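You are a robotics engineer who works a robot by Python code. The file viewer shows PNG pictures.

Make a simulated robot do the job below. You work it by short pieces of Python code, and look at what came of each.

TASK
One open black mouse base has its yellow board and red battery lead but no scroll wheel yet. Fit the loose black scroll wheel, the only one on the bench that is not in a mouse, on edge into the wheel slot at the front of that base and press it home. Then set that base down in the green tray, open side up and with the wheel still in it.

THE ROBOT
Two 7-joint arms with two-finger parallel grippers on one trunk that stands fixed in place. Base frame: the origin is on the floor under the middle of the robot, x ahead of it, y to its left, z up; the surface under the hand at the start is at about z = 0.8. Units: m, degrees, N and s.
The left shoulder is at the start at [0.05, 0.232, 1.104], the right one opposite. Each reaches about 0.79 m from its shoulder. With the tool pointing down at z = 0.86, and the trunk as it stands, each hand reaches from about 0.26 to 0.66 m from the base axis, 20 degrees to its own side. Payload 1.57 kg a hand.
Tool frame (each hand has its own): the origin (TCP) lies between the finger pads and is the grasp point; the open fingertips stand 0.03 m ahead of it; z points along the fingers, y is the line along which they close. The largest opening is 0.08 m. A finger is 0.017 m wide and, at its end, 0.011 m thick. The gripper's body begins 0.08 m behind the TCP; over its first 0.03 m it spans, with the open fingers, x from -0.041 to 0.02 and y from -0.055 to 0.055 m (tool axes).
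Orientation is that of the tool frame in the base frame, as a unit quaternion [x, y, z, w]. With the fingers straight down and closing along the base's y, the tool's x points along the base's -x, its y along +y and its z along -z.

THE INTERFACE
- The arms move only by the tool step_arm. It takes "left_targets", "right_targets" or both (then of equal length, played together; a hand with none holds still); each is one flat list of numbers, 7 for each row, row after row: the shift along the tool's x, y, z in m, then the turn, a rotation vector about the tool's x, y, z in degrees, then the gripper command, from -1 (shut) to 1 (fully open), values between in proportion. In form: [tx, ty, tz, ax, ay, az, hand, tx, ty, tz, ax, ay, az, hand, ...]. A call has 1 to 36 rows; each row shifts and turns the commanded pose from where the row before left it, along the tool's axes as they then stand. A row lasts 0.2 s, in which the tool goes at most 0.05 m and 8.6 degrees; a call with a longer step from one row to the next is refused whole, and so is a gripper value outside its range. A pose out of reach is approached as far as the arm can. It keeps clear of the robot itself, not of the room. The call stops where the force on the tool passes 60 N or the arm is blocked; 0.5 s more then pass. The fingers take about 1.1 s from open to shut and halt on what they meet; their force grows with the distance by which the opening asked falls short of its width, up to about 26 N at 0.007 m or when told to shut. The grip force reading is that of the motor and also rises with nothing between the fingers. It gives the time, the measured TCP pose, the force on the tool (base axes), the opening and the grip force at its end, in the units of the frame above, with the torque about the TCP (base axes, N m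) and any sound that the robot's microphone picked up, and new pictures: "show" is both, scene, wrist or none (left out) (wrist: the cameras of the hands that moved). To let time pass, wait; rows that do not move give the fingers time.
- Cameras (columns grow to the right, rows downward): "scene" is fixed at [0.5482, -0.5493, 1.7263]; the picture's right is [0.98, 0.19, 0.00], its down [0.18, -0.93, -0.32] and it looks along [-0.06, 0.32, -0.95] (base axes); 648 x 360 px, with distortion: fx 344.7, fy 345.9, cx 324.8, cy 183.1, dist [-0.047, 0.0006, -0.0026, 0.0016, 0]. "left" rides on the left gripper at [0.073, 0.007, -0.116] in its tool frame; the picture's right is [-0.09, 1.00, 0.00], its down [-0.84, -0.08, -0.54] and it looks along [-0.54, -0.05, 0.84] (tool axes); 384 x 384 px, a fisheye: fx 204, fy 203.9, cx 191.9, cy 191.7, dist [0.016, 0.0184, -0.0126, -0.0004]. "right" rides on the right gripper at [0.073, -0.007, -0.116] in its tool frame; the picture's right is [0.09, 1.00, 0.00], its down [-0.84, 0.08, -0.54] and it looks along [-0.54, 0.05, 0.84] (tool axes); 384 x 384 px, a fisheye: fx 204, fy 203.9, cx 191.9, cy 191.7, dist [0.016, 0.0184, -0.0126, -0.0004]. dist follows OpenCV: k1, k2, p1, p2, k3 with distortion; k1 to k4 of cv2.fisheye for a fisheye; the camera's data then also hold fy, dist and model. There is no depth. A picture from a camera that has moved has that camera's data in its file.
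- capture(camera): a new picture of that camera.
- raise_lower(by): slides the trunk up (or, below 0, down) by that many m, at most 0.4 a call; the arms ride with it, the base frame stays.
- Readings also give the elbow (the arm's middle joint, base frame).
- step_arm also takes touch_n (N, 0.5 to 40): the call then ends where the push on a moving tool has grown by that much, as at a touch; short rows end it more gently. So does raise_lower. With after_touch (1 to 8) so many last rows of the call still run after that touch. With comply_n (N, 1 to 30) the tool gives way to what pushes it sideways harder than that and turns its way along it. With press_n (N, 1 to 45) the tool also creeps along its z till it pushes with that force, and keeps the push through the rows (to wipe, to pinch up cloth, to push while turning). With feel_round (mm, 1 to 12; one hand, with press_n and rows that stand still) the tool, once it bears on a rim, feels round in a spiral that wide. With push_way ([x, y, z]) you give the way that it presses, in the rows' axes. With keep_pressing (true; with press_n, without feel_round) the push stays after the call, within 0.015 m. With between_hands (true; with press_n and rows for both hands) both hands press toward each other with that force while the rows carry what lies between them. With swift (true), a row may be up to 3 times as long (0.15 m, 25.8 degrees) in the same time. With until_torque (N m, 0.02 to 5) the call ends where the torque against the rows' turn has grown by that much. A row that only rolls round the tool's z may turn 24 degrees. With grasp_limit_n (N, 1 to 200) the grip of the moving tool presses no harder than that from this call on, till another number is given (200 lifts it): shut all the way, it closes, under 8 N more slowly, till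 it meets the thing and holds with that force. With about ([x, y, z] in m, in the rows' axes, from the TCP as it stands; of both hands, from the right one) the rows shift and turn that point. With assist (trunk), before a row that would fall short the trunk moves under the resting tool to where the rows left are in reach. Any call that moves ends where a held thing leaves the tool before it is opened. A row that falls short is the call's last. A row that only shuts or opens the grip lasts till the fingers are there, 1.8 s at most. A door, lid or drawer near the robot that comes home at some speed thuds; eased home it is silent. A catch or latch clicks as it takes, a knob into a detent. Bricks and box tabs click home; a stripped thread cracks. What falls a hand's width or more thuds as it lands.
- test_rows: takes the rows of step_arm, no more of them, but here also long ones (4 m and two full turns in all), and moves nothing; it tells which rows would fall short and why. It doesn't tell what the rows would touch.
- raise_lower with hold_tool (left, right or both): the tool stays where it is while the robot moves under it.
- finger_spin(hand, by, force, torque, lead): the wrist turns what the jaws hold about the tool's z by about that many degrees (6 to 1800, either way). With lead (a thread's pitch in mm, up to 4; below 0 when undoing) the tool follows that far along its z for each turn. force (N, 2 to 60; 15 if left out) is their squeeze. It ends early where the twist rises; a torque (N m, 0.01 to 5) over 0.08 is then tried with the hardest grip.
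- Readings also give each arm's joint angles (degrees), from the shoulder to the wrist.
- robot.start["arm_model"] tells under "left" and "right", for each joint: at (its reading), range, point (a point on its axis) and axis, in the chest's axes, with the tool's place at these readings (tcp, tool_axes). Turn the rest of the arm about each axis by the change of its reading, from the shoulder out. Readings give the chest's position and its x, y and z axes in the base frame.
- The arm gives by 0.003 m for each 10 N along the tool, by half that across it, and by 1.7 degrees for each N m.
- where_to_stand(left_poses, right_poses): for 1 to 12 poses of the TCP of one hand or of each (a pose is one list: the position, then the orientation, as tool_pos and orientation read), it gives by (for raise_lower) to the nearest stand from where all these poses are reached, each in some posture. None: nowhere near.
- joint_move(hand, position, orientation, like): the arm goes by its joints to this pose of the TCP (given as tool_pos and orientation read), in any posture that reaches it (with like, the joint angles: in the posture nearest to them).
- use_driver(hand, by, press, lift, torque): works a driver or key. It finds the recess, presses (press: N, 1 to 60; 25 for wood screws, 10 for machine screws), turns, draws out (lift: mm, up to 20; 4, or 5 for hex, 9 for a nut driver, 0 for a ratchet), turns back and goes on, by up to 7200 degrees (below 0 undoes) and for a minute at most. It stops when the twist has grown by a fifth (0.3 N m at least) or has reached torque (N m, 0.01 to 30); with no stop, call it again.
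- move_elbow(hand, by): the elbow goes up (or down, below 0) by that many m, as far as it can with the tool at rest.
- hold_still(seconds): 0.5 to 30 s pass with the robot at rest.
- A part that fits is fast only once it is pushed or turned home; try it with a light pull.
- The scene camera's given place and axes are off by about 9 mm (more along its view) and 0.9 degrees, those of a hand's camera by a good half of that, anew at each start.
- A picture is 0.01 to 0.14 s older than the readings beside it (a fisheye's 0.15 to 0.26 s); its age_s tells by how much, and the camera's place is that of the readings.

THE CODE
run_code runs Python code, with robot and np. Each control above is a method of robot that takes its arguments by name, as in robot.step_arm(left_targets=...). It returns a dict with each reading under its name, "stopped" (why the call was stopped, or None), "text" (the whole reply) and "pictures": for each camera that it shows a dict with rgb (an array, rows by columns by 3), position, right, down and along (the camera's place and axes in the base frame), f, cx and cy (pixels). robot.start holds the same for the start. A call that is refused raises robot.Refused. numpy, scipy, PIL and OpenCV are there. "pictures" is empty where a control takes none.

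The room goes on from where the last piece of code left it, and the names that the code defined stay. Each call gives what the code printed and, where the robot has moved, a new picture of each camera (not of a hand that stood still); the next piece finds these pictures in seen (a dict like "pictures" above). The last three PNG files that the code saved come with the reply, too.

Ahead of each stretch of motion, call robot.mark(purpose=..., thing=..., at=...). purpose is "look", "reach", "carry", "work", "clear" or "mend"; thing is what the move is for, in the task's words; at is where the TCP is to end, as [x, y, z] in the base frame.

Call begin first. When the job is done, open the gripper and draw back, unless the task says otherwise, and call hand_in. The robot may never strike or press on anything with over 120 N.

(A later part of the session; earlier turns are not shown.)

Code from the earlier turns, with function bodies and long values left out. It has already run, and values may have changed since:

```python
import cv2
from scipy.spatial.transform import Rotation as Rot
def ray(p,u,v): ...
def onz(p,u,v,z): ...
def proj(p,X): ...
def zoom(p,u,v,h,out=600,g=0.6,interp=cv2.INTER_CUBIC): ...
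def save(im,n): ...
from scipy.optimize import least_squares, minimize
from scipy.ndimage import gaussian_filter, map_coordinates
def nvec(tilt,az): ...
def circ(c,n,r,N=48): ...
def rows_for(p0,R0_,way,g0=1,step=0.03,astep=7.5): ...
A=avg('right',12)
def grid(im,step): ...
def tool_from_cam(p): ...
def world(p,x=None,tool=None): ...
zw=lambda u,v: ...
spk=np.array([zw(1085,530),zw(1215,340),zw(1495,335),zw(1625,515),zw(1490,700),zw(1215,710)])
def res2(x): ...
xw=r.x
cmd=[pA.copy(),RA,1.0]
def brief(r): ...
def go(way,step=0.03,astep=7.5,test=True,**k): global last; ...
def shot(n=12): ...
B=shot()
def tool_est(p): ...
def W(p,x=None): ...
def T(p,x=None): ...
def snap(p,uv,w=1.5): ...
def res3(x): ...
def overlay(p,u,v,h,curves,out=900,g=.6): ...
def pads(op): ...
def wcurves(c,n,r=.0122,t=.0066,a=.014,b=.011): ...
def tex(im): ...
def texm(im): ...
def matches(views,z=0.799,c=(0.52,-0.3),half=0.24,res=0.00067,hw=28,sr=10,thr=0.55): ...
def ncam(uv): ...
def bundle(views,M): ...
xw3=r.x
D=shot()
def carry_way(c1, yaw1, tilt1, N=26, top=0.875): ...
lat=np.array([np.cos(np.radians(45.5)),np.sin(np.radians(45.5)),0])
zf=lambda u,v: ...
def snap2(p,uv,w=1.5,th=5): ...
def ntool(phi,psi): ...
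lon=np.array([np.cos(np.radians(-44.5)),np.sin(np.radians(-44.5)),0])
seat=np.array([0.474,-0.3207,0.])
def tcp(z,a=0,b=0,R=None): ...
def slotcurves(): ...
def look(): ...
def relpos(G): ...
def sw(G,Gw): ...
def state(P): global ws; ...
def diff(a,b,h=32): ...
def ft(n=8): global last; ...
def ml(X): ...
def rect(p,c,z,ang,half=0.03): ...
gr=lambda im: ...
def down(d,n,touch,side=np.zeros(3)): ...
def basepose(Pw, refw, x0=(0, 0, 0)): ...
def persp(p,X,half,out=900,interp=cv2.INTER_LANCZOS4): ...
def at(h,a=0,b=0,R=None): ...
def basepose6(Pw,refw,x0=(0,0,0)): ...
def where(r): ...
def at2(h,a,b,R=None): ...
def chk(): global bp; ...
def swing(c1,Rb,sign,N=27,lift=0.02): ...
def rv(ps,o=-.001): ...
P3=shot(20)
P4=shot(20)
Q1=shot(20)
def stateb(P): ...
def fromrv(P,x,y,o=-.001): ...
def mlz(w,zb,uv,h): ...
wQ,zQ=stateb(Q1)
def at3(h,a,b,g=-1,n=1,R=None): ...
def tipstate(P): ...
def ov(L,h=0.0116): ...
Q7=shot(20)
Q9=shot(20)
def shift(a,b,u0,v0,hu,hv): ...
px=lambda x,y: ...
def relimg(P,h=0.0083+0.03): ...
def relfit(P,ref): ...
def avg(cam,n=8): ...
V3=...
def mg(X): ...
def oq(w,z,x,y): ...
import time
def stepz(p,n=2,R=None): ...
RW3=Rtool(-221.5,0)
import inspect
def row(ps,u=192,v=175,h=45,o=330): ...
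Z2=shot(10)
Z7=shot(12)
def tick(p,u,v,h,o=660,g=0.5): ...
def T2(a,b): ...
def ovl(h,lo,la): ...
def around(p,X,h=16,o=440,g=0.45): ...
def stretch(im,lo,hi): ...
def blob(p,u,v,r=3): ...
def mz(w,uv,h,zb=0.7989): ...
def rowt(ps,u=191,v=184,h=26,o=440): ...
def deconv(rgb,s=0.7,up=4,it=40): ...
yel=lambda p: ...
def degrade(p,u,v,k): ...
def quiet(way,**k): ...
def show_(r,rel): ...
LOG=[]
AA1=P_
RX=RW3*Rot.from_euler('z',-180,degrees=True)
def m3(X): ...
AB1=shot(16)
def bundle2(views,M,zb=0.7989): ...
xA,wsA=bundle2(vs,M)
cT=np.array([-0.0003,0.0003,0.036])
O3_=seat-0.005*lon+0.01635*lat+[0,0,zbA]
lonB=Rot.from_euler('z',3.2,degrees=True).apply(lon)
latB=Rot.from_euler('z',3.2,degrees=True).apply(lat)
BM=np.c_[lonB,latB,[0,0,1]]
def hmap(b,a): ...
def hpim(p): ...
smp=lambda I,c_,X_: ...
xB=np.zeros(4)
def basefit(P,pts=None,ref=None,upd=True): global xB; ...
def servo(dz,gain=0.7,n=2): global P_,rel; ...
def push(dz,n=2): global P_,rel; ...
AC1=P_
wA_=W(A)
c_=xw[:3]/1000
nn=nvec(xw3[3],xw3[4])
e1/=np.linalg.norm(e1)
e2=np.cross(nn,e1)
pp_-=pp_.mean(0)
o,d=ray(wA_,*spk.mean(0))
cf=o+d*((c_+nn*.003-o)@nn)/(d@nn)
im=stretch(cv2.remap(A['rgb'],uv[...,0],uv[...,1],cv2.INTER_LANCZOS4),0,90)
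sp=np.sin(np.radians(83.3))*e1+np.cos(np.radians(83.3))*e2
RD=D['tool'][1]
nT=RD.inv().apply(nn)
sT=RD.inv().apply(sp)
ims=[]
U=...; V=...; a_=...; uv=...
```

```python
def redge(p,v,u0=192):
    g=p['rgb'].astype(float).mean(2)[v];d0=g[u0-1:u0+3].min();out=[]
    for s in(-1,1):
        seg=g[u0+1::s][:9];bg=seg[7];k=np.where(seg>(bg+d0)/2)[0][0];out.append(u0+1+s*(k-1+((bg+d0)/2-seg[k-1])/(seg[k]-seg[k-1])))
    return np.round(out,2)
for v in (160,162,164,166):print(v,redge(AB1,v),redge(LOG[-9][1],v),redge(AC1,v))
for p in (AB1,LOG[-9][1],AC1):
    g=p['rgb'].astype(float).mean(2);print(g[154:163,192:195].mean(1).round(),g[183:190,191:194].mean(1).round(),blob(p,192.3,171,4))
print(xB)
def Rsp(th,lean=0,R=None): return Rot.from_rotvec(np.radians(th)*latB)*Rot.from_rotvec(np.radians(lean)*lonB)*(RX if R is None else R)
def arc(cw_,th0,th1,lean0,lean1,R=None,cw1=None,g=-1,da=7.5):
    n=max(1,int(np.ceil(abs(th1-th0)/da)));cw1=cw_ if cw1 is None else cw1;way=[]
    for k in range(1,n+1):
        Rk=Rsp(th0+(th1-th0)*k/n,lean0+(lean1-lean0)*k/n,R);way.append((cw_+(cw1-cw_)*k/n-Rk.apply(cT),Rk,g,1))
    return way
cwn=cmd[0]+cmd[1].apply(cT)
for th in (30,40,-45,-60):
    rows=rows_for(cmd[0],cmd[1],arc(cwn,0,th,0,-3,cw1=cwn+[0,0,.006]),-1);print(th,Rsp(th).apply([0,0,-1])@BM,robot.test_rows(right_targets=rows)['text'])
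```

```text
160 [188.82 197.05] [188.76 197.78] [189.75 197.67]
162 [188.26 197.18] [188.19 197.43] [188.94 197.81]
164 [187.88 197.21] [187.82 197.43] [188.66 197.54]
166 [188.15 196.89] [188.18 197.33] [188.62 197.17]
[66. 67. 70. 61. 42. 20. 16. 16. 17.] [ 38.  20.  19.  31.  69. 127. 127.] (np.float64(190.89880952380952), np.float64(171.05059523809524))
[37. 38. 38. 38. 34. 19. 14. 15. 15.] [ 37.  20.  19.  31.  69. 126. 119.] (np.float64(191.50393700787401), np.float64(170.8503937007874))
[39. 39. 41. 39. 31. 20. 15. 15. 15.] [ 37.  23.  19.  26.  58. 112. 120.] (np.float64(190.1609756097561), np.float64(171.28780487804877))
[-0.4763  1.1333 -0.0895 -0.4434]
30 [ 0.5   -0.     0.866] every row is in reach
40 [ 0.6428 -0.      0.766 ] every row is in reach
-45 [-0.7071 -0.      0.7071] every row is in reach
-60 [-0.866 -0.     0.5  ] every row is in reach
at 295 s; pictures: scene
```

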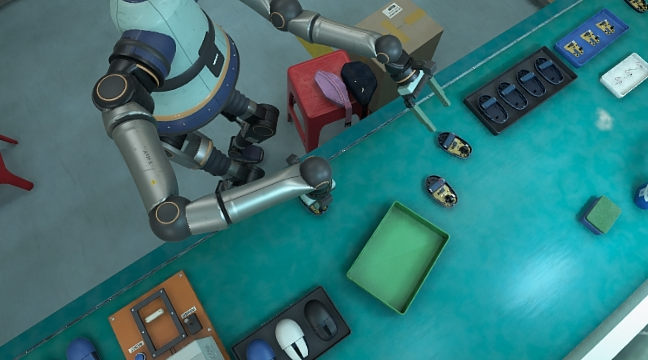

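```python
cT=np.array([-0.0003,0.0007,0.036]);LEAN=-2.4
cwn=cmd[0]+cmd[1].apply(cT)
way=arc(cwn,0,26,0,LEAN,cw1=cwn+[0,0,.008]);way=[(cwn+[0,0,.004]-RX.apply(cT),RX,-1,1)]+arc(cwn+[0,0,.004],0,26,0,LEAN,cw1=cwn+[0,0,.008]);TH=26
robot.mark(purpose='work',thing='scroll wheel',at=[float(x) for x in way[-1][0]-[0,0,.018]])
r,P_=quiet(way+[way[-1][:3]+(3,)]);rel=basefit(P_);show_(r,rel);print(xB,r['right_joint angles']);AD1=P_
def ovfit(P,h=30,o=660):
    c_,O_,M_=P['fit'];Pp=lambda L_: O_+np.array(L_)/1000@M_.T
    t,R=c_['tool'];cw_=t+R.apply(cT)
    cv=[(Pp([(17,4.3,5.5),(-12.2,4.3,5.5),(-12.2,-6,5.5),(17,-6,5.5)]),(255,0,0)),(Pp([(4.3,11.1,19),(-4.3,11.1,19),(-4.3,15,19),(4.3,15,19)]),(0,0,255)),(circ(Pp([(0.2,-14.3,9.7)])[0],np.array([0,0,1.]),.0017),(255,0,0))]+[(circ(Pp([(11,s*11.15,10.6)])[0],np.array([0,0,1.]),.002),(255,0,0)) for s in(1,-1)]+[(circ(cw_+s*.003*M_[:,1],M_[:,1],.01225),(255,255,0)) for s in(1,-1)]
    return overlay(c_,192,165,h,cv,o,.5)
save(np.hstack([ovfit(AC1),ovfit(AD1)]),'a.png')
```

```text
296.9 F [-0.06, 0.22, 0.17] T [-0.01, 0.01, -0.02] open 0.0057 heard None None rel [ 1.54  0.09  0.59 33.73]
[-1.7681  0.941   0.2444 -1.2829] [84.9, 39.9, -92.0, 51.3, -70.4, 101.3, -126.6]
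at 297 s; pictures: scene, right, a.png
```

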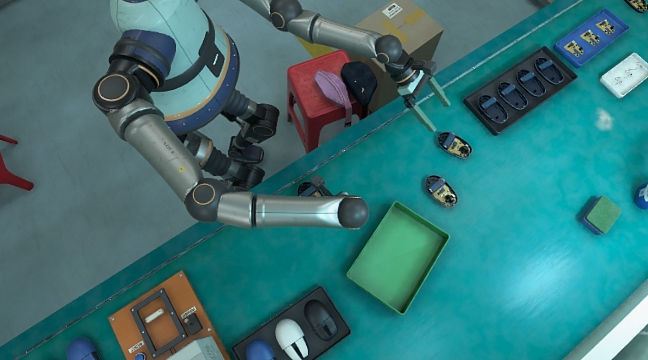

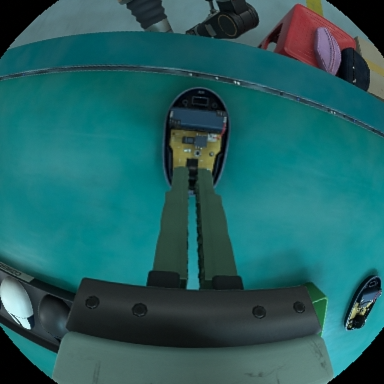

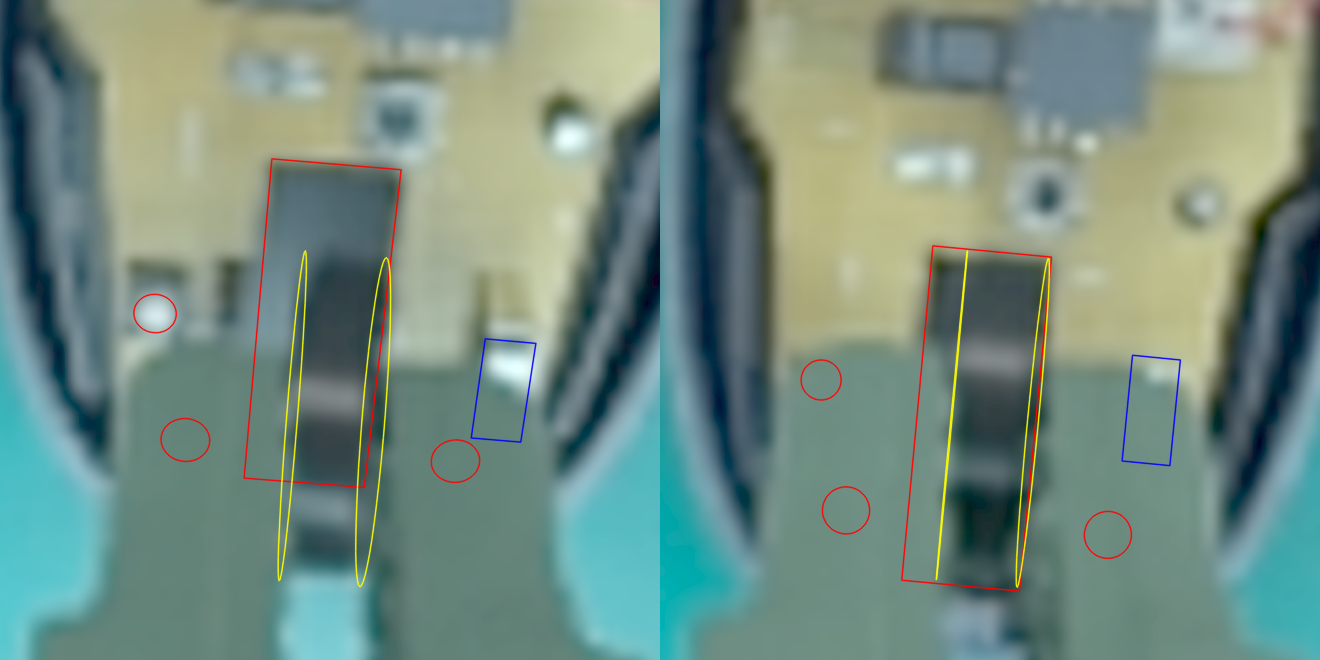

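```python
def descend(fstop=4.0,nmax=7):
    for i in range(nmax):
        dz=-4 if rel[3]>24.5 else -2.8
        r=servo(dz,0.7 if i==0 else 0.45)
        if r['right_mean force'][2]>fstop or r.get('heard') or rel[3]<18.5: break
tgt=np.array([0.7,0.0])
descend()
save(np.hstack([ovfit(LOG[-2][1]),ovfit(LOG[-1][1])]),'a.png')
```

```text
297.8 F [-0.18, -0.04, 0.05] T [0.01, 0.0, 0.03] open 0.0057 heard None None rel [ 0.76 -0.6   0.53 28.7 ]
298.7 F [0.02, -0.14, -0.31] T [0.01, 0.0, -0.01] open 0.0057 heard None None rel [ 1.59 -0.01  0.47 24.95]
299.6 F [-0.08, -0.34, -0.16] T [0.01, 0.0, 0.02] open 0.0057 heard None None rel [ 0.42  0.73  0.43 20.47]
300.5 F [1.52, -0.13, 2.11] T [0.09, -0.06, -0.01] open 0.0057 heard None None rel [ 1.01  0.29  0.48 19.52]
301.4 F [1.44, -0.9, 7.71] T [0.11, 0.0, 0.0] open 0.0057 heard None None rel [ 0.98  0.34  0.46 19.49]
at 301 s; pictures: scene, right, a.png
```

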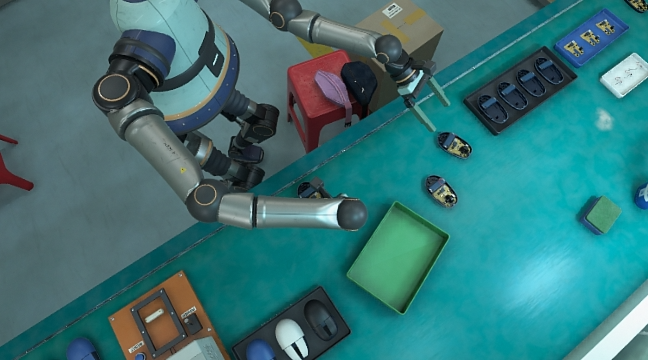

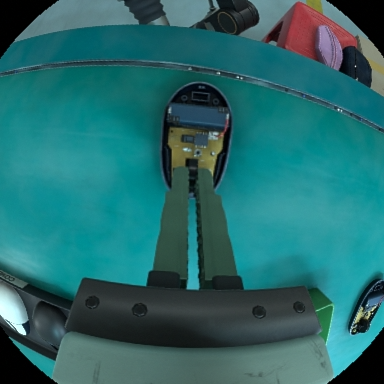

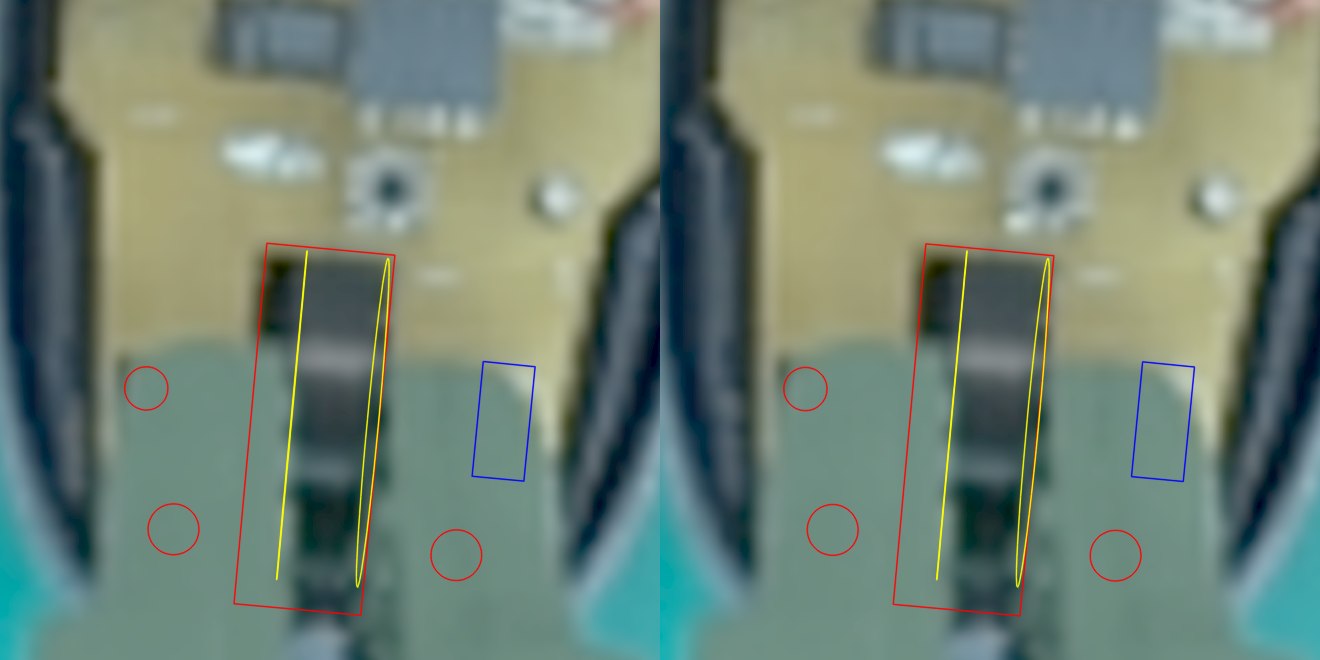

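```python
p=cmd[0]+[0,0,0.012]
r,P_=quiet([(p,cmd[1],-1,3),(p,cmd[1],-1,1)]);rel=basefit(P_);show_(r,rel)
t0=time.time();hs=[]
for i in range(120):
    r=robot.step_arm(right_targets=[0,0,0,0,0,0,-1])
    ex=[k for k in r if not k.startswith(('left','right','chest','trunk')) and k not in('stopped','text','clock','pictures')]
    if ex: hs.append((r['clock'],{k:r[k] for k in ex}));print(hs[-1])
    if len(hs)>=2 or time.time()-t0>100: break
print(i,r['clock'],time.time()-t0)
```

```text
302.4 F [-0.4, -0.1, -0.1] T [0.01, 0.0, -0.02] open 0.0062 heard None None rel [ 0.87 -0.22  0.53 26.29]
119 338.4 18.44817066192627
at 338 s; pictures: scene, right
```

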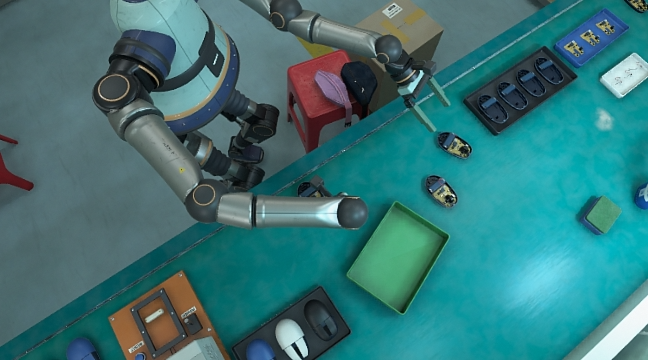

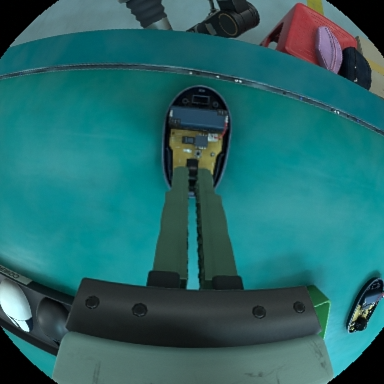

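```python
def reg(pa,pb,box,x0=(0,0)):
    U,V=np.meshgrid(np.arange(box[0],box[1],.5),np.arange(box[2],box[3],.5));ia,ib=hpim(pa),hpim(pb)
    ra_=map_coordinates(ia,[V,U],order=3)
    return min((least_squares(lambda x:(map_coordinates(ib,[V+x[1],U+x[0]],order=3)-ra_).ravel(),[x0[0]+s+.01,x0[1]+.01]) for s in(-1,0,1)),key=lambda r:r.cost).x.round(2)
boxes={'swE':(174,182,154,162),'swP':(201,209,156,164),'tab':(186,198,146,152),'rimL':(163,170,152,164),'rimR':(213,221,155,170),'cap':(166,170.5,185,192),'boardL':(159,165,186,200),'wheelhl':(189,196,168,184)}
for nm_ in ('Q3','Q5','Q6','Q7','Q10','U2','V2','V3','X2','X5'):
    print(nm_,{k:list(reg(Q9,globals()[nm_],b_)) for k,b_ in boxes.items()}.__repr__().replace('np.float64',''))
save(np.vstack([np.hstack([tick(p,190,195,55,440) for p in (Q7,Q9,V3)]),np.hstack([tick(p,170,180,55,440) for p in (P3,P4,Q1)])]),'a.png')
```

```text
Q3 {'swE': [(-3.68), (0.03)], 'swP': [(-3.53), (0.15)], 'tab': [(-3.52), (0.34)], 'rimL': [(-3.5), (0.11)], 'rimR': [(-3.61), (-0.16)], 'cap': [(-3.34), (0.2)], 'boardL': [(-2.82), (-0.18)], 'wheelhl': [(0.03), (-0.02)]}
Q5 {'swE': [(-1.7), (-0.96)], 'swP': [(-1.39), (-0.45)], 'tab': [(-1.6), (-0.7)], 'rimL': [(-1.26), (-1.28)], 'rimR': [(-1.43), (-0.51)], 'cap': [(-1.82), (-0.47)], 'boardL': [(-1.49), (-0.92)], 'wheelhl': [(-0.0), (-0.03)]}
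Q6 {'swE': [(-1.52), (-0.52)], 'swP': [(-1.34), (-0.5)], 'tab': [(-1.52), (-0.62)], 'rimL': [(-1.18), (-1.06)], 'rimR': [(-1.4), (-0.47)], 'cap': [(-1.64), (-0.46)], 'boardL': [(-1.55), (-0.46)], 'wheelhl': [(-0.0), (-0.03)]}
Q7 {'swE': [(-1.3), (-0.42)], 'swP': [(-1.06), (-0.33)], 'tab': [(-1.19), (-0.54)], 'rimL': [(-1.16), (-0.94)], 'rimR': [(-1.27), (-0.41)], 'cap': [(-1.3), (-0.26)], 'boardL': [(-1.32), (-0.42)], 'wheelhl': [(0.0), (-0.01)]}
Q10 {'swE': [(-0.06), (-0.91)], 'swP': [(-0.1), (-0.69)], 'tab': [(-0.02), (-0.46)], 'rimL': [(0.26), (-0.82)], 'rimR': [(-0.21), (-0.59)], 'cap': [(0.09), (-0.77)], 'boardL': [(0.16), (-0.71)], 'wheelhl': [(0.01), (0.01)]}
U2 {'swE': [(-0.95), (-0.78)], 'swP': [(-0.7), (-0.94)], 'tab': [(-0.85), (-0.57)], 'rimL': [(-0.69), (-0.6)], 'rimR': [(-0.53), (-0.9)], 'cap': [(-0.18), (-0.46)], 'boardL': [(-0.2), (-0.3)], 'wheelhl': [(0.0), (0.01)]}
V2 {'swE': [(-0.49), (0.42)], 'swP': [(-0.49), (-0.33)], 'tab': [(-0.63), (0.24)], 'rimL': [(-0.15), (0.25)], 'rimR': [(-0.15), (-0.0)], 'cap': [(0.25), (0.48)], 'boardL': [(0.56), (0.25)], 'wheelhl': [(0.02), (0.04)]}
V3 {'swE': [(-0.47), (0.31)], 'swP': [(-0.48), (-0.34)], 'tab': [(-0.64), (0.19)], 'rimL': [(-0.31), (0.35)], 'rimR': [(-0.13), (-0.0)], 'cap': [(0.27), (0.49)], 'boardL': [(0.55), (0.34)], 'wheelhl': [(0.01), (0.0)]}
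X2 {'swE': [(-0.76), (-0.2)], 'swP': [(-0.53), (-1.15)], 'tab': [(-0.75), (-0.5)], 'rimL': [(-0.39), (-0.18)], 'rimR': [(-0.2), (-0.65)], 'cap': [(0.32), (0.03)], 'boardL': [(0.52), (-0.06)], 'wheelhl': [(0.04), (0.02)]}
X5 {'swE': [(-0.61), (0.06)], 'swP': [(-0.43), (-0.82)], 'tab': [(-0.55), (-0.27)], 'rimL': [(-0.33), (0.18)], 'rimR': [(-0.11), (-0.43)], 'cap': [(0.51), (-0.13)], 'boardL': [(0.64), (0.16)], 'wheelhl': [(0.05), (0.1)]}
at 338 s; pictures: a.png
```

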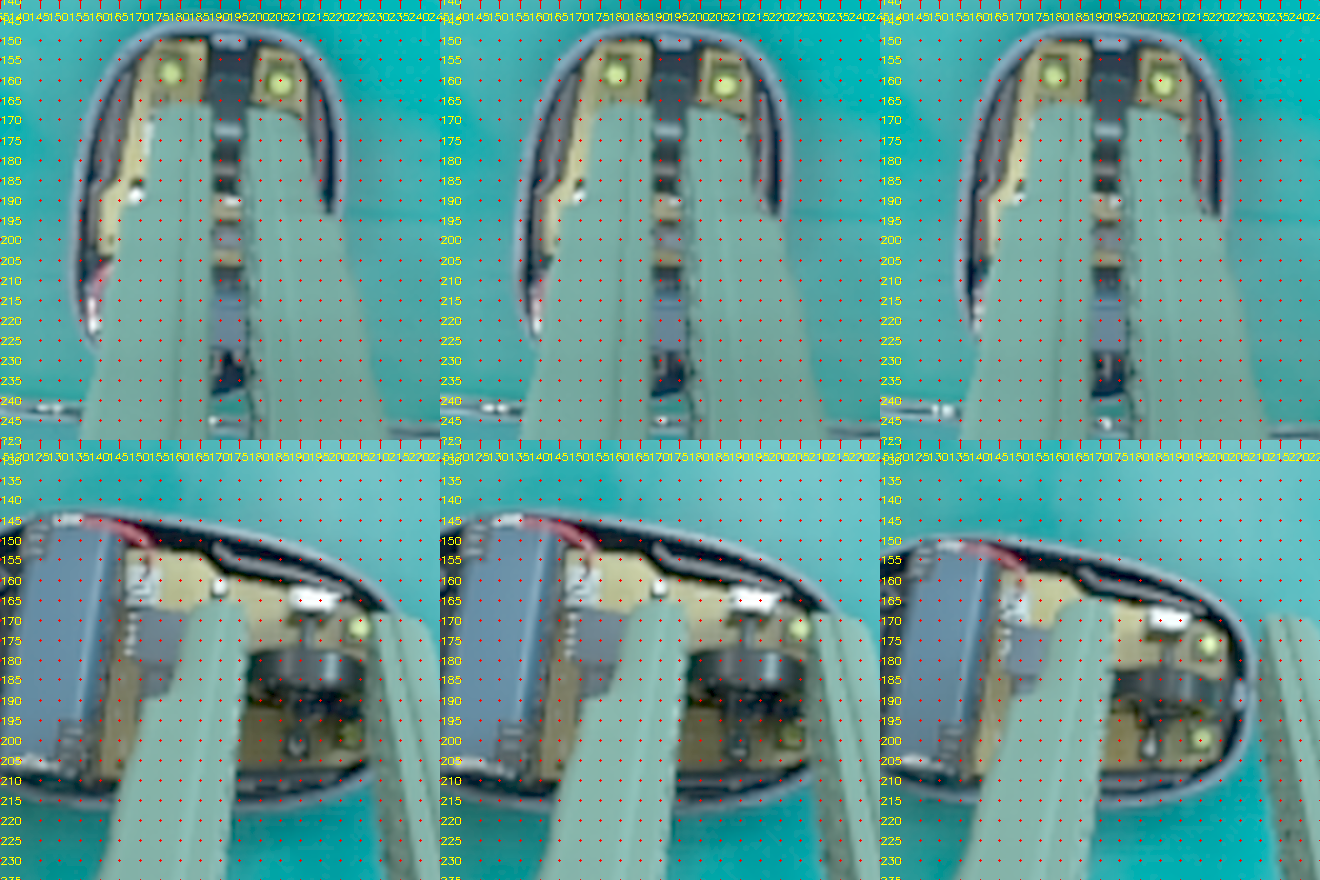

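```python
last=r;AE0=shot(12);print(r['right_opening'])
for v in (160,162,164,166):print(v,redge(AD1,v),redge(AE0,v))
save(np.hstack([tick(AD1,192,172,20,440),tick(LOG[-1][1],192,172,20,440),tick(AE0,192,172,20,440)]),'a.png')
```

```text
cam-derived d_cmd [-1.6349 -0.5616  1.849 ] [-0.11  0.13 -0.14]
0.0059
160 [186.53 197.88] [186.45 198.22]
162 [186.5 197.6] [186.48 198.08]
164 [186.5  197.42] [186.4  197.63]
166 [191.71 197.5 ] [191.83 197.73]
at 338 s; pictures: a.png
```

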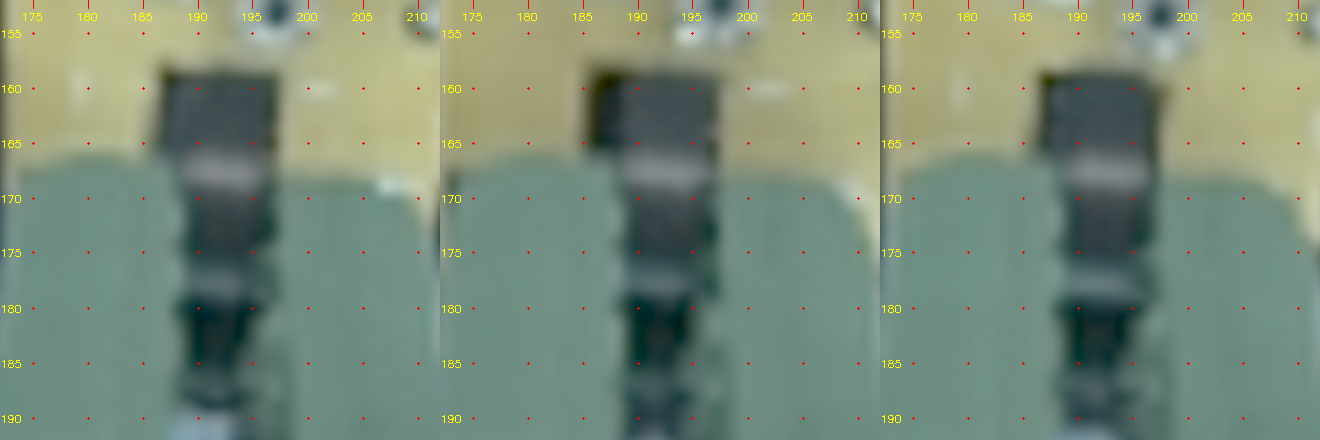

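```python
print(basefit(AE0),xB)
cT=np.array([-0.0003,0.0008,0.036]);LEAN=3.0
cwn=cmd[0]+cmd[1].apply(cT);cw1=cwn+[0,0,.012]
Rn=Rsp(20,LEAN,RW3);R0_=cmd[1]
dR=(R0_*Rot.from_euler('z',180,degrees=True)).inv()*Rn;print(np.degrees(dR.as_rotvec()))
Rh=R0_*Rot.from_euler('z',180,degrees=True);ph=cmd[0]+[0,0,.012]
pe_=cwn+[0,0,.005]-0.0008*latB-Rn.apply(cT)
rows=rows_for(cmd[0],R0_,[(ph,R0_,-1,2)],-1)+[0,0,0,0,0,20,-1]*9+rows_for(ph,Rh,[(pe_,Rn,-1,2),(pe_,Rn,-1,3)],-1)
print(robot.test_rows(right_targets=rows)['text'])
robot.mark(purpose='mend',thing='scroll wheel',at=[float(x) for x in pe_])
last=robot.step_arm(right_targets=rows);cmd[:]=[pe_,Rn,-1];brief(last);TH=20
AE1=shot(12)
def camw(P): return world(P,xA,(np.mean([tool_from_cam(P)[0]+[0,0,.001],P['tool'][0]-[0,0,.001]],0),tool_est(P)[1]))
xF=np.array([-0.5,1.1,0.])
def frontfit(P,dz=0.):
    global xF
    c_=camw(P);M_=Rot.from_euler('z',xF[2],degrees=True).as_matrix()@BM;O_=O3_+BM@np.array([xF[0],xF[1],dz])/1000
    S=[onz(c_,*blob(P,*proj(c_,O_+M_@np.array([11,s*11.15,10.6])/1000)[0]),O_[2]+.0106) for s in(1,-1)]
    la=(S[0]-S[1]);sep=np.linalg.norm(la);la/=sep;yw=np.degrees(np.arcsin(-la@lonB));yw=0.5*yw+0.5*xF[2]
    M_=Rot.from_euler('z',yw,degrees=True).as_matrix()@BM;O_=(S[0]+S[1])/2-M_@np.array([.011,0,.0106])
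    xF=np.r_[(BM.T@(O_-O3_))[:2]*1000,yw];P['fit']=(c_,O_,M_)
    t,R=c_['tool'];wv=M_.T@(t+R.apply(cT)-O_)*1000;ax=M_.T@R.apply([0,1,0]);ax*=np.sign(ax[1])
    return np.array([wv[0],wv[1],np.degrees(-ax[0]),wv[2]])
rel=frontfit(AE1);print(rel,xF)
xk=xF.copy();ck=cT.copy();cT=np.array([-0.0003,0.0003,0.036]);xF=np.zeros(3);print('AA1',frontfit(AA1),xF,'Z7',frontfit(Z7),xF,'Z2',frontfit(Z2));xF=xk;cT=ck
save(np.hstack([ovfit(AA1),ovfit(AE1)]),'a.png')
```

```text
[ 0.8158 -0.1311  0.5507 27.6751] [-2.6115  0.4689  0.2221 -0.4384]
[ 5.416   5.9833 -0.0314]
every row is in reach
stopped: None | pos [ 0.4898 -0.3142  0.8665] d_cmd(mm) [-0.9728 -0.7954  3.6856] rot err [ 0.17  0.26 -0.24]
clock: 341.7
right_contact_force: [-0.4, 0.5, 0.0]
right_mean force: [-0.06, -0.23, 0.19]
right_wrist_torque: [-0.02, 0.02, -0.03]
right_opening: 0.0058
right_finger_force: 26.0
right_joint angles: [93.7, 47.4, -106.1, 65.9, -63.3, 87.2, 57.4]
right_elbow: [0.2645, -0.4367, 1.1134]
right joints allow a turn about the tool's z of: [120.0, -230.0]
chest position: [-0.0008, 0.0001, 1.1075]
cam-derived d_cmd [-2.4733 -1.7191  2.7835] [ 0.19  0.14 -0.35]
[ 1.6911 -1.2012 -0.79   33.471 ] [-2.9753  0.2162 -0.6286]
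AA1 [-0.043   0.5835 -0.1442 22.1519] [-0.8141 -0.5646 -0.0345] Z7 [ 0.2735 -0.2619 -0.029  16.0511] [-0.2462 -1.0063 -0.2228] Z2 [-1.1741 -0.1276  0.3671 14.3993]
at 342 s; pictures: scene, right, a.png
```

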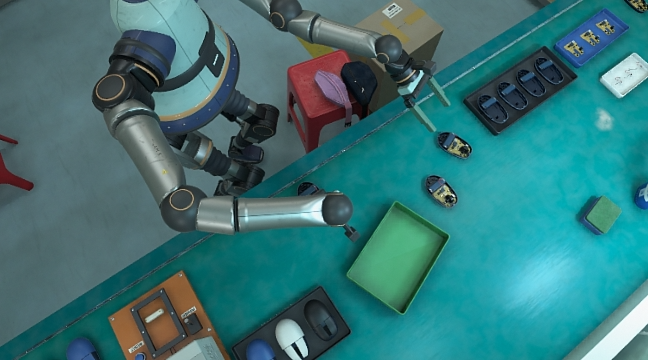

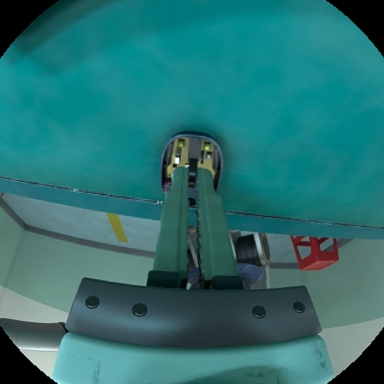

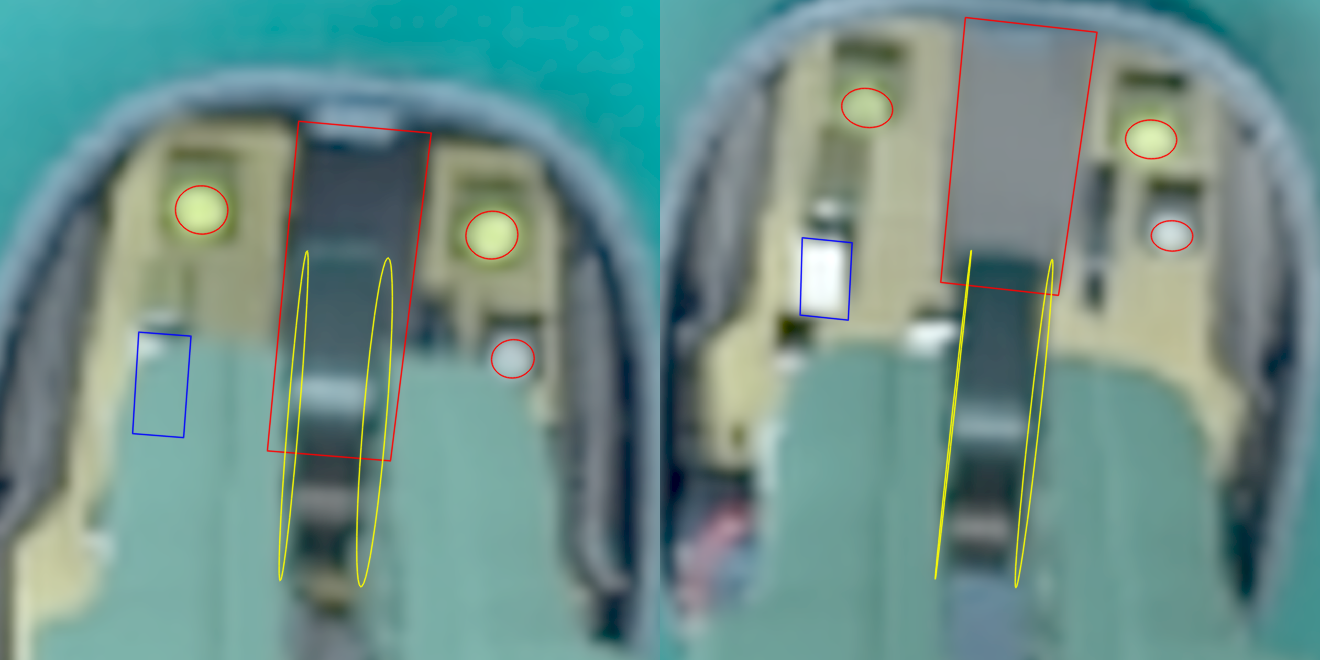

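```python
cT=np.array([-0.0003,0.0006,0.036]);xF0=-1.7
def ffit(P):
    rl=frontfit(P);d=xF[0]-xF0;k=abs(np.tan(np.radians(TH+27)));w=k*k/(1+k*k)
    rl[0]+=d*w;rl[3]+=d*w/np.tan(np.radians(TH+27));return rl
def servo(dz,gain=0.7,n=2):
    global rel,P_
    e=(tgt-rel[:2])*gain/1000;p=cmd[0]+e[0]*lonB+e[1]*latB+[0,0,dz/1000]
    r,P_=quiet([(p,cmd[1],-1,n),(p,cmd[1],-1,2)])
    rel=ffit(P_);show_(r,np.r_[rel,xF]);LOG.append((r,P_,rel.copy()));return r
def descend(fstop=2.0,nmax=8):
    global tgt
    for i in range(nmax):
        dz=-4 if rel[3]>24.5 else -2.8
        tgt=np.array([0.,-0.8 if rel[3]>19.5 else -0.3])
        r=servo(dz,0.7 if i==0 else 0.45)
        if r['right_mean force'][2]>fstop or r.get('heard'): break
rel=ffit(AE1);print(rel)
robot.mark(purpose='work',thing='scroll wheel',at=[float(x) for x in cmd[0]-[0,0,.018]])
descend()
save(np.hstack([ovfit(LOG[-2][1]),ovfit(LOG[-1][1])]),'a.png')
```

```text
[ 1.0178 -1.0525 -0.476  32.8449]
342.6 F [-0.09, -0.02, -0.13] T [0.0, 0.02, 0.0] open 0.0058 heard None None rel [-0.92 -1.34 -1.18 27.44 -1.84  0.79 -0.23]
343.5 F [-0.04, 0.08, 0.1] T [-0.01, 0.02, 0.0] open 0.0058 heard None None rel [ 0.8  -0.85 -1.26 24.86 -1.91  1.38 -0.19]
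344.4 F [0.09, -0.57, 0.03] T [0.01, 0.03, 0.0] open 0.0058 heard None None rel [-0.44 -0.9  -0.9  19.02 -2.    0.88 -0.51]
345.3 F [-0.09, 0.37, 0.12] T [0.01, -0.02, 0.02] open 0.0058 heard None None rel [ 0.57 -0.69 -1.   18.14 -1.72  0.31 -0.4 ]
346.2 F [-0.5, -0.73, 1.36] T [0.01, -0.03, -0.01] open 0.0058 heard None None rel [ 0.21 -1.11 -0.33 15.09 -0.87  1.26 -1.08]
347.1 F [0.18, -1.92, 4.08] T [-0.08, 0.08, 0.03] open 0.0058 heard None None rel [ 0.35 -1.2   0.17 14.66 -1.26  1.57 -1.56]
at 347 s; pictures: scene, right, a.png
```

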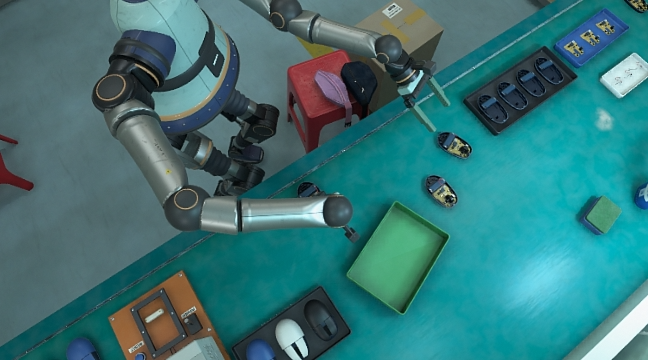

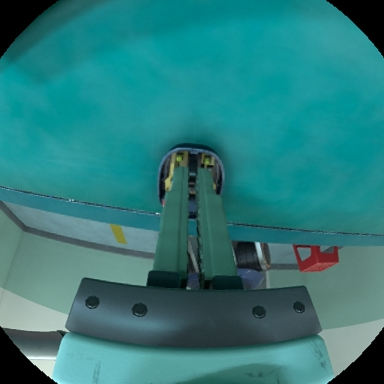

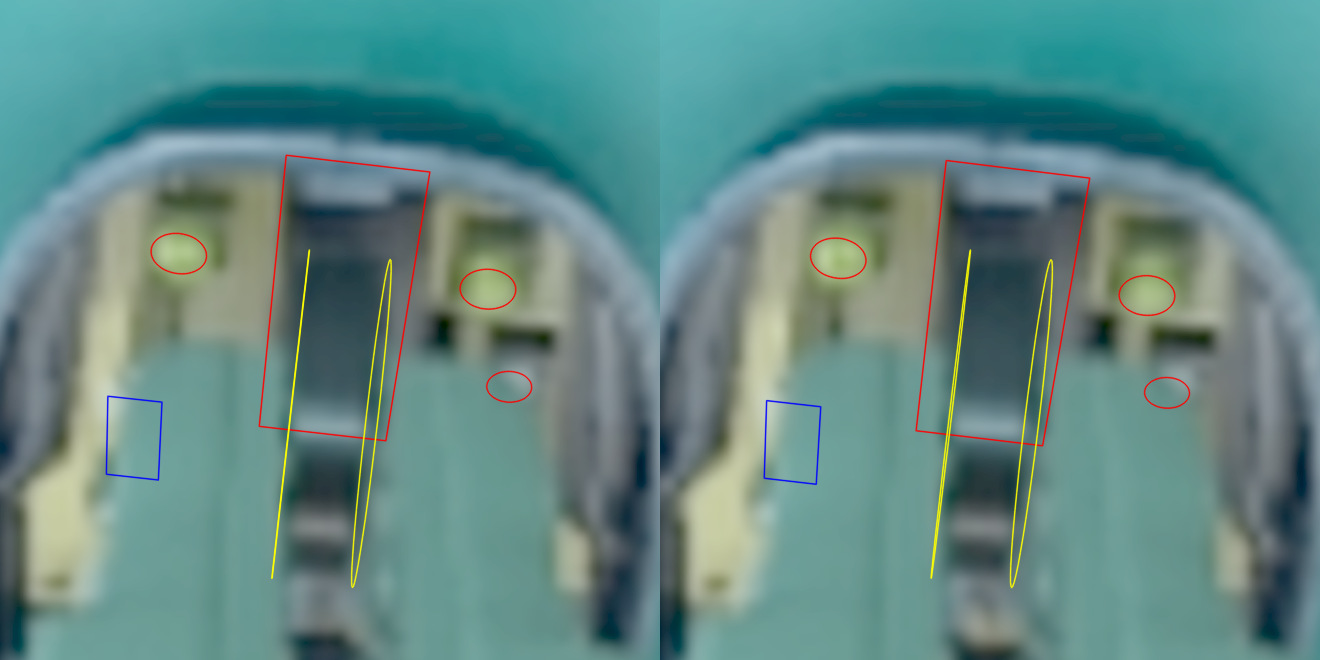

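```python
pw=[float(x) for x in cmd[1].inv().apply([0,0,-1])]
pAF=cmd[0].copy();tAF=np.array(last['right_tool_pos']);FAF=last['right_mean force']
last=robot.step_arm(right_targets=[0,0,0,0,0,0,-1]*3,press_n=12,feel_round=2,push_way=pw)
print(last['stopped']);print('\n'.join(l for l in last['text'].split('\n') if not l.startswith('left')))
print((np.array(last['right_tool_pos'])-tAF)@BM*1000)
AF1=shot(12);print(ffit(AF1),xF)
save(np.hstack([ovfit(LOG[-1][1]),ovfit(AF1)]),'a.png')
```

```text
stopped in row 3 (right hand): it sank and bears again, or is held from two sides; the commanded pose is now the measured one
clock: 355.4
right_tool_pos: [0.4896, -0.3119, 0.8472]
right_orientation: [0.919, -0.349, -0.162, -0.085]
right_contact_force: [-0.3, 0.0, 2.2]
right_mean force: [-0.81, -0.61, 7.94]
right_wrist_torque: [0.0, 0.01, 0.0]
right_opening: 0.0059
right_finger_force: 26.2
right_joint angles: [91.4, 46.1, -106.3, 64.0, -63.1, 86.0, 55.6]
right_elbow: [0.2688, -0.4313, 1.1044]
right joints allow a turn about the tool's z of: [120.0, -230.0]
the right tool went since the first touch: [0.0001, 0.0006, -0.0002]
trunk travel left (down, up): [-0.275, 0.167]
chest position: [-0.0004, 0.0004, 1.1062]
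chest axes: [[1.0, 0.0, 0.0004], [0.0, 1.0, 0.0], [-0.0004, 0.0, 1.0]]
stopped in row 3 (right hand): it sank and bears again, or is held from two sides; the commanded pose is now the measured one
[-1.1515  1.9168 -0.3   ]
cam-derived d_cmd [ 0.1104 -1.4788  4.5572] [0.5  0.69 0.3 ]
[-0.1165 -0.537   0.1592 14.5368] [-1.8385  1.9257 -1.1305]
at 355 s; pictures: scene, a.png
```

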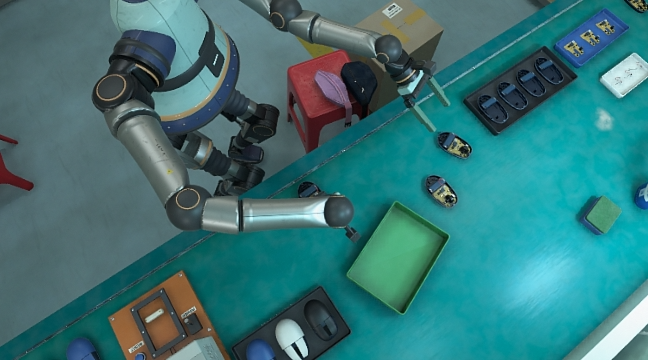

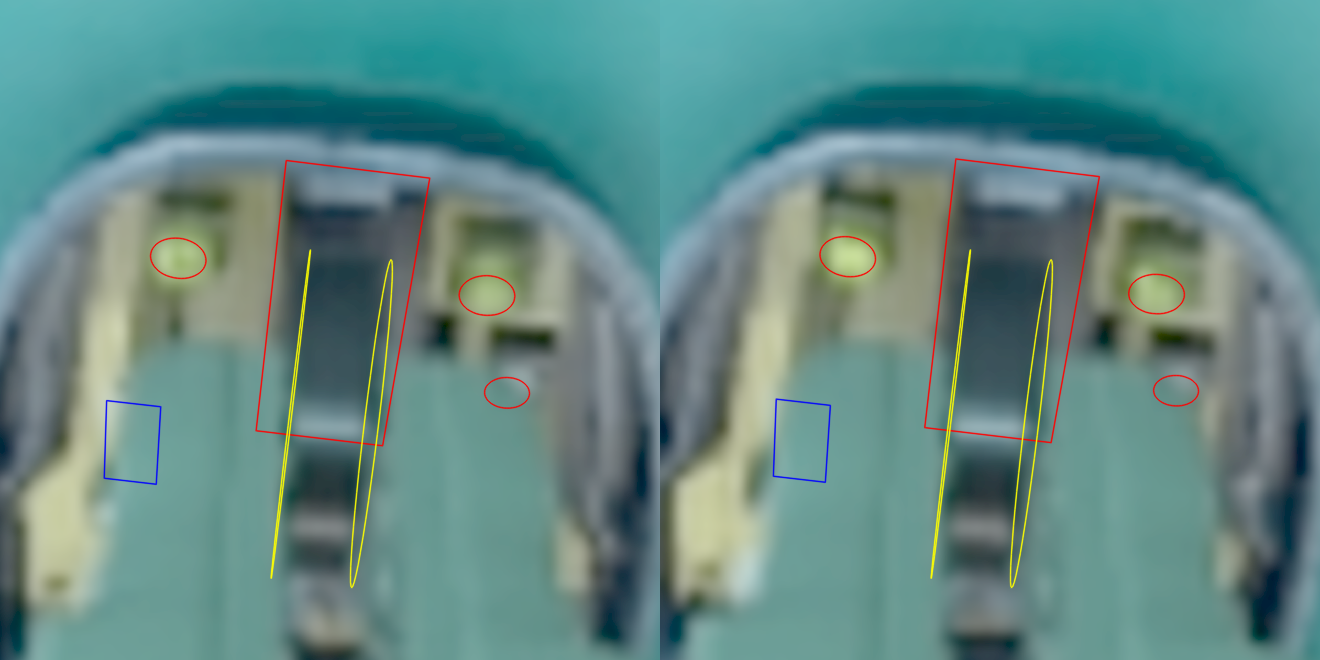

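```python
def resync():
    cmd[0]=np.array(last['right_tool_pos'])-[-0.001,-0.0005,0.002]
    e=(tool_est(P_)[1]*cmd[1].inv()).as_rotvec();cmd[1]=Rot.from_rotvec(e*0.6)*cmd[1]
P_=AF1;resync()
p=cmd[0]+[0,0,0.006]-0.0005*latB
r,P_=quiet([(p,cmd[1],-1,4),(p,cmd[1],-1,2)]);AF2=P_;rel=ffit(P_);show_(r,np.r_[rel,xF])
save(np.hstack([tick(AF1,192,165,30),tick(AF2,192,165,30)]),'a.png')
```

```text
356.8 F [0.67, 0.01, -0.31] T [0.02, 0.02, 0.0] open 0.0059 heard None None rel [ 0.74 -0.96  0.56 19.53 -3.58  0.67 -1.54]
at 357 s; pictures: scene, right, a.png
```

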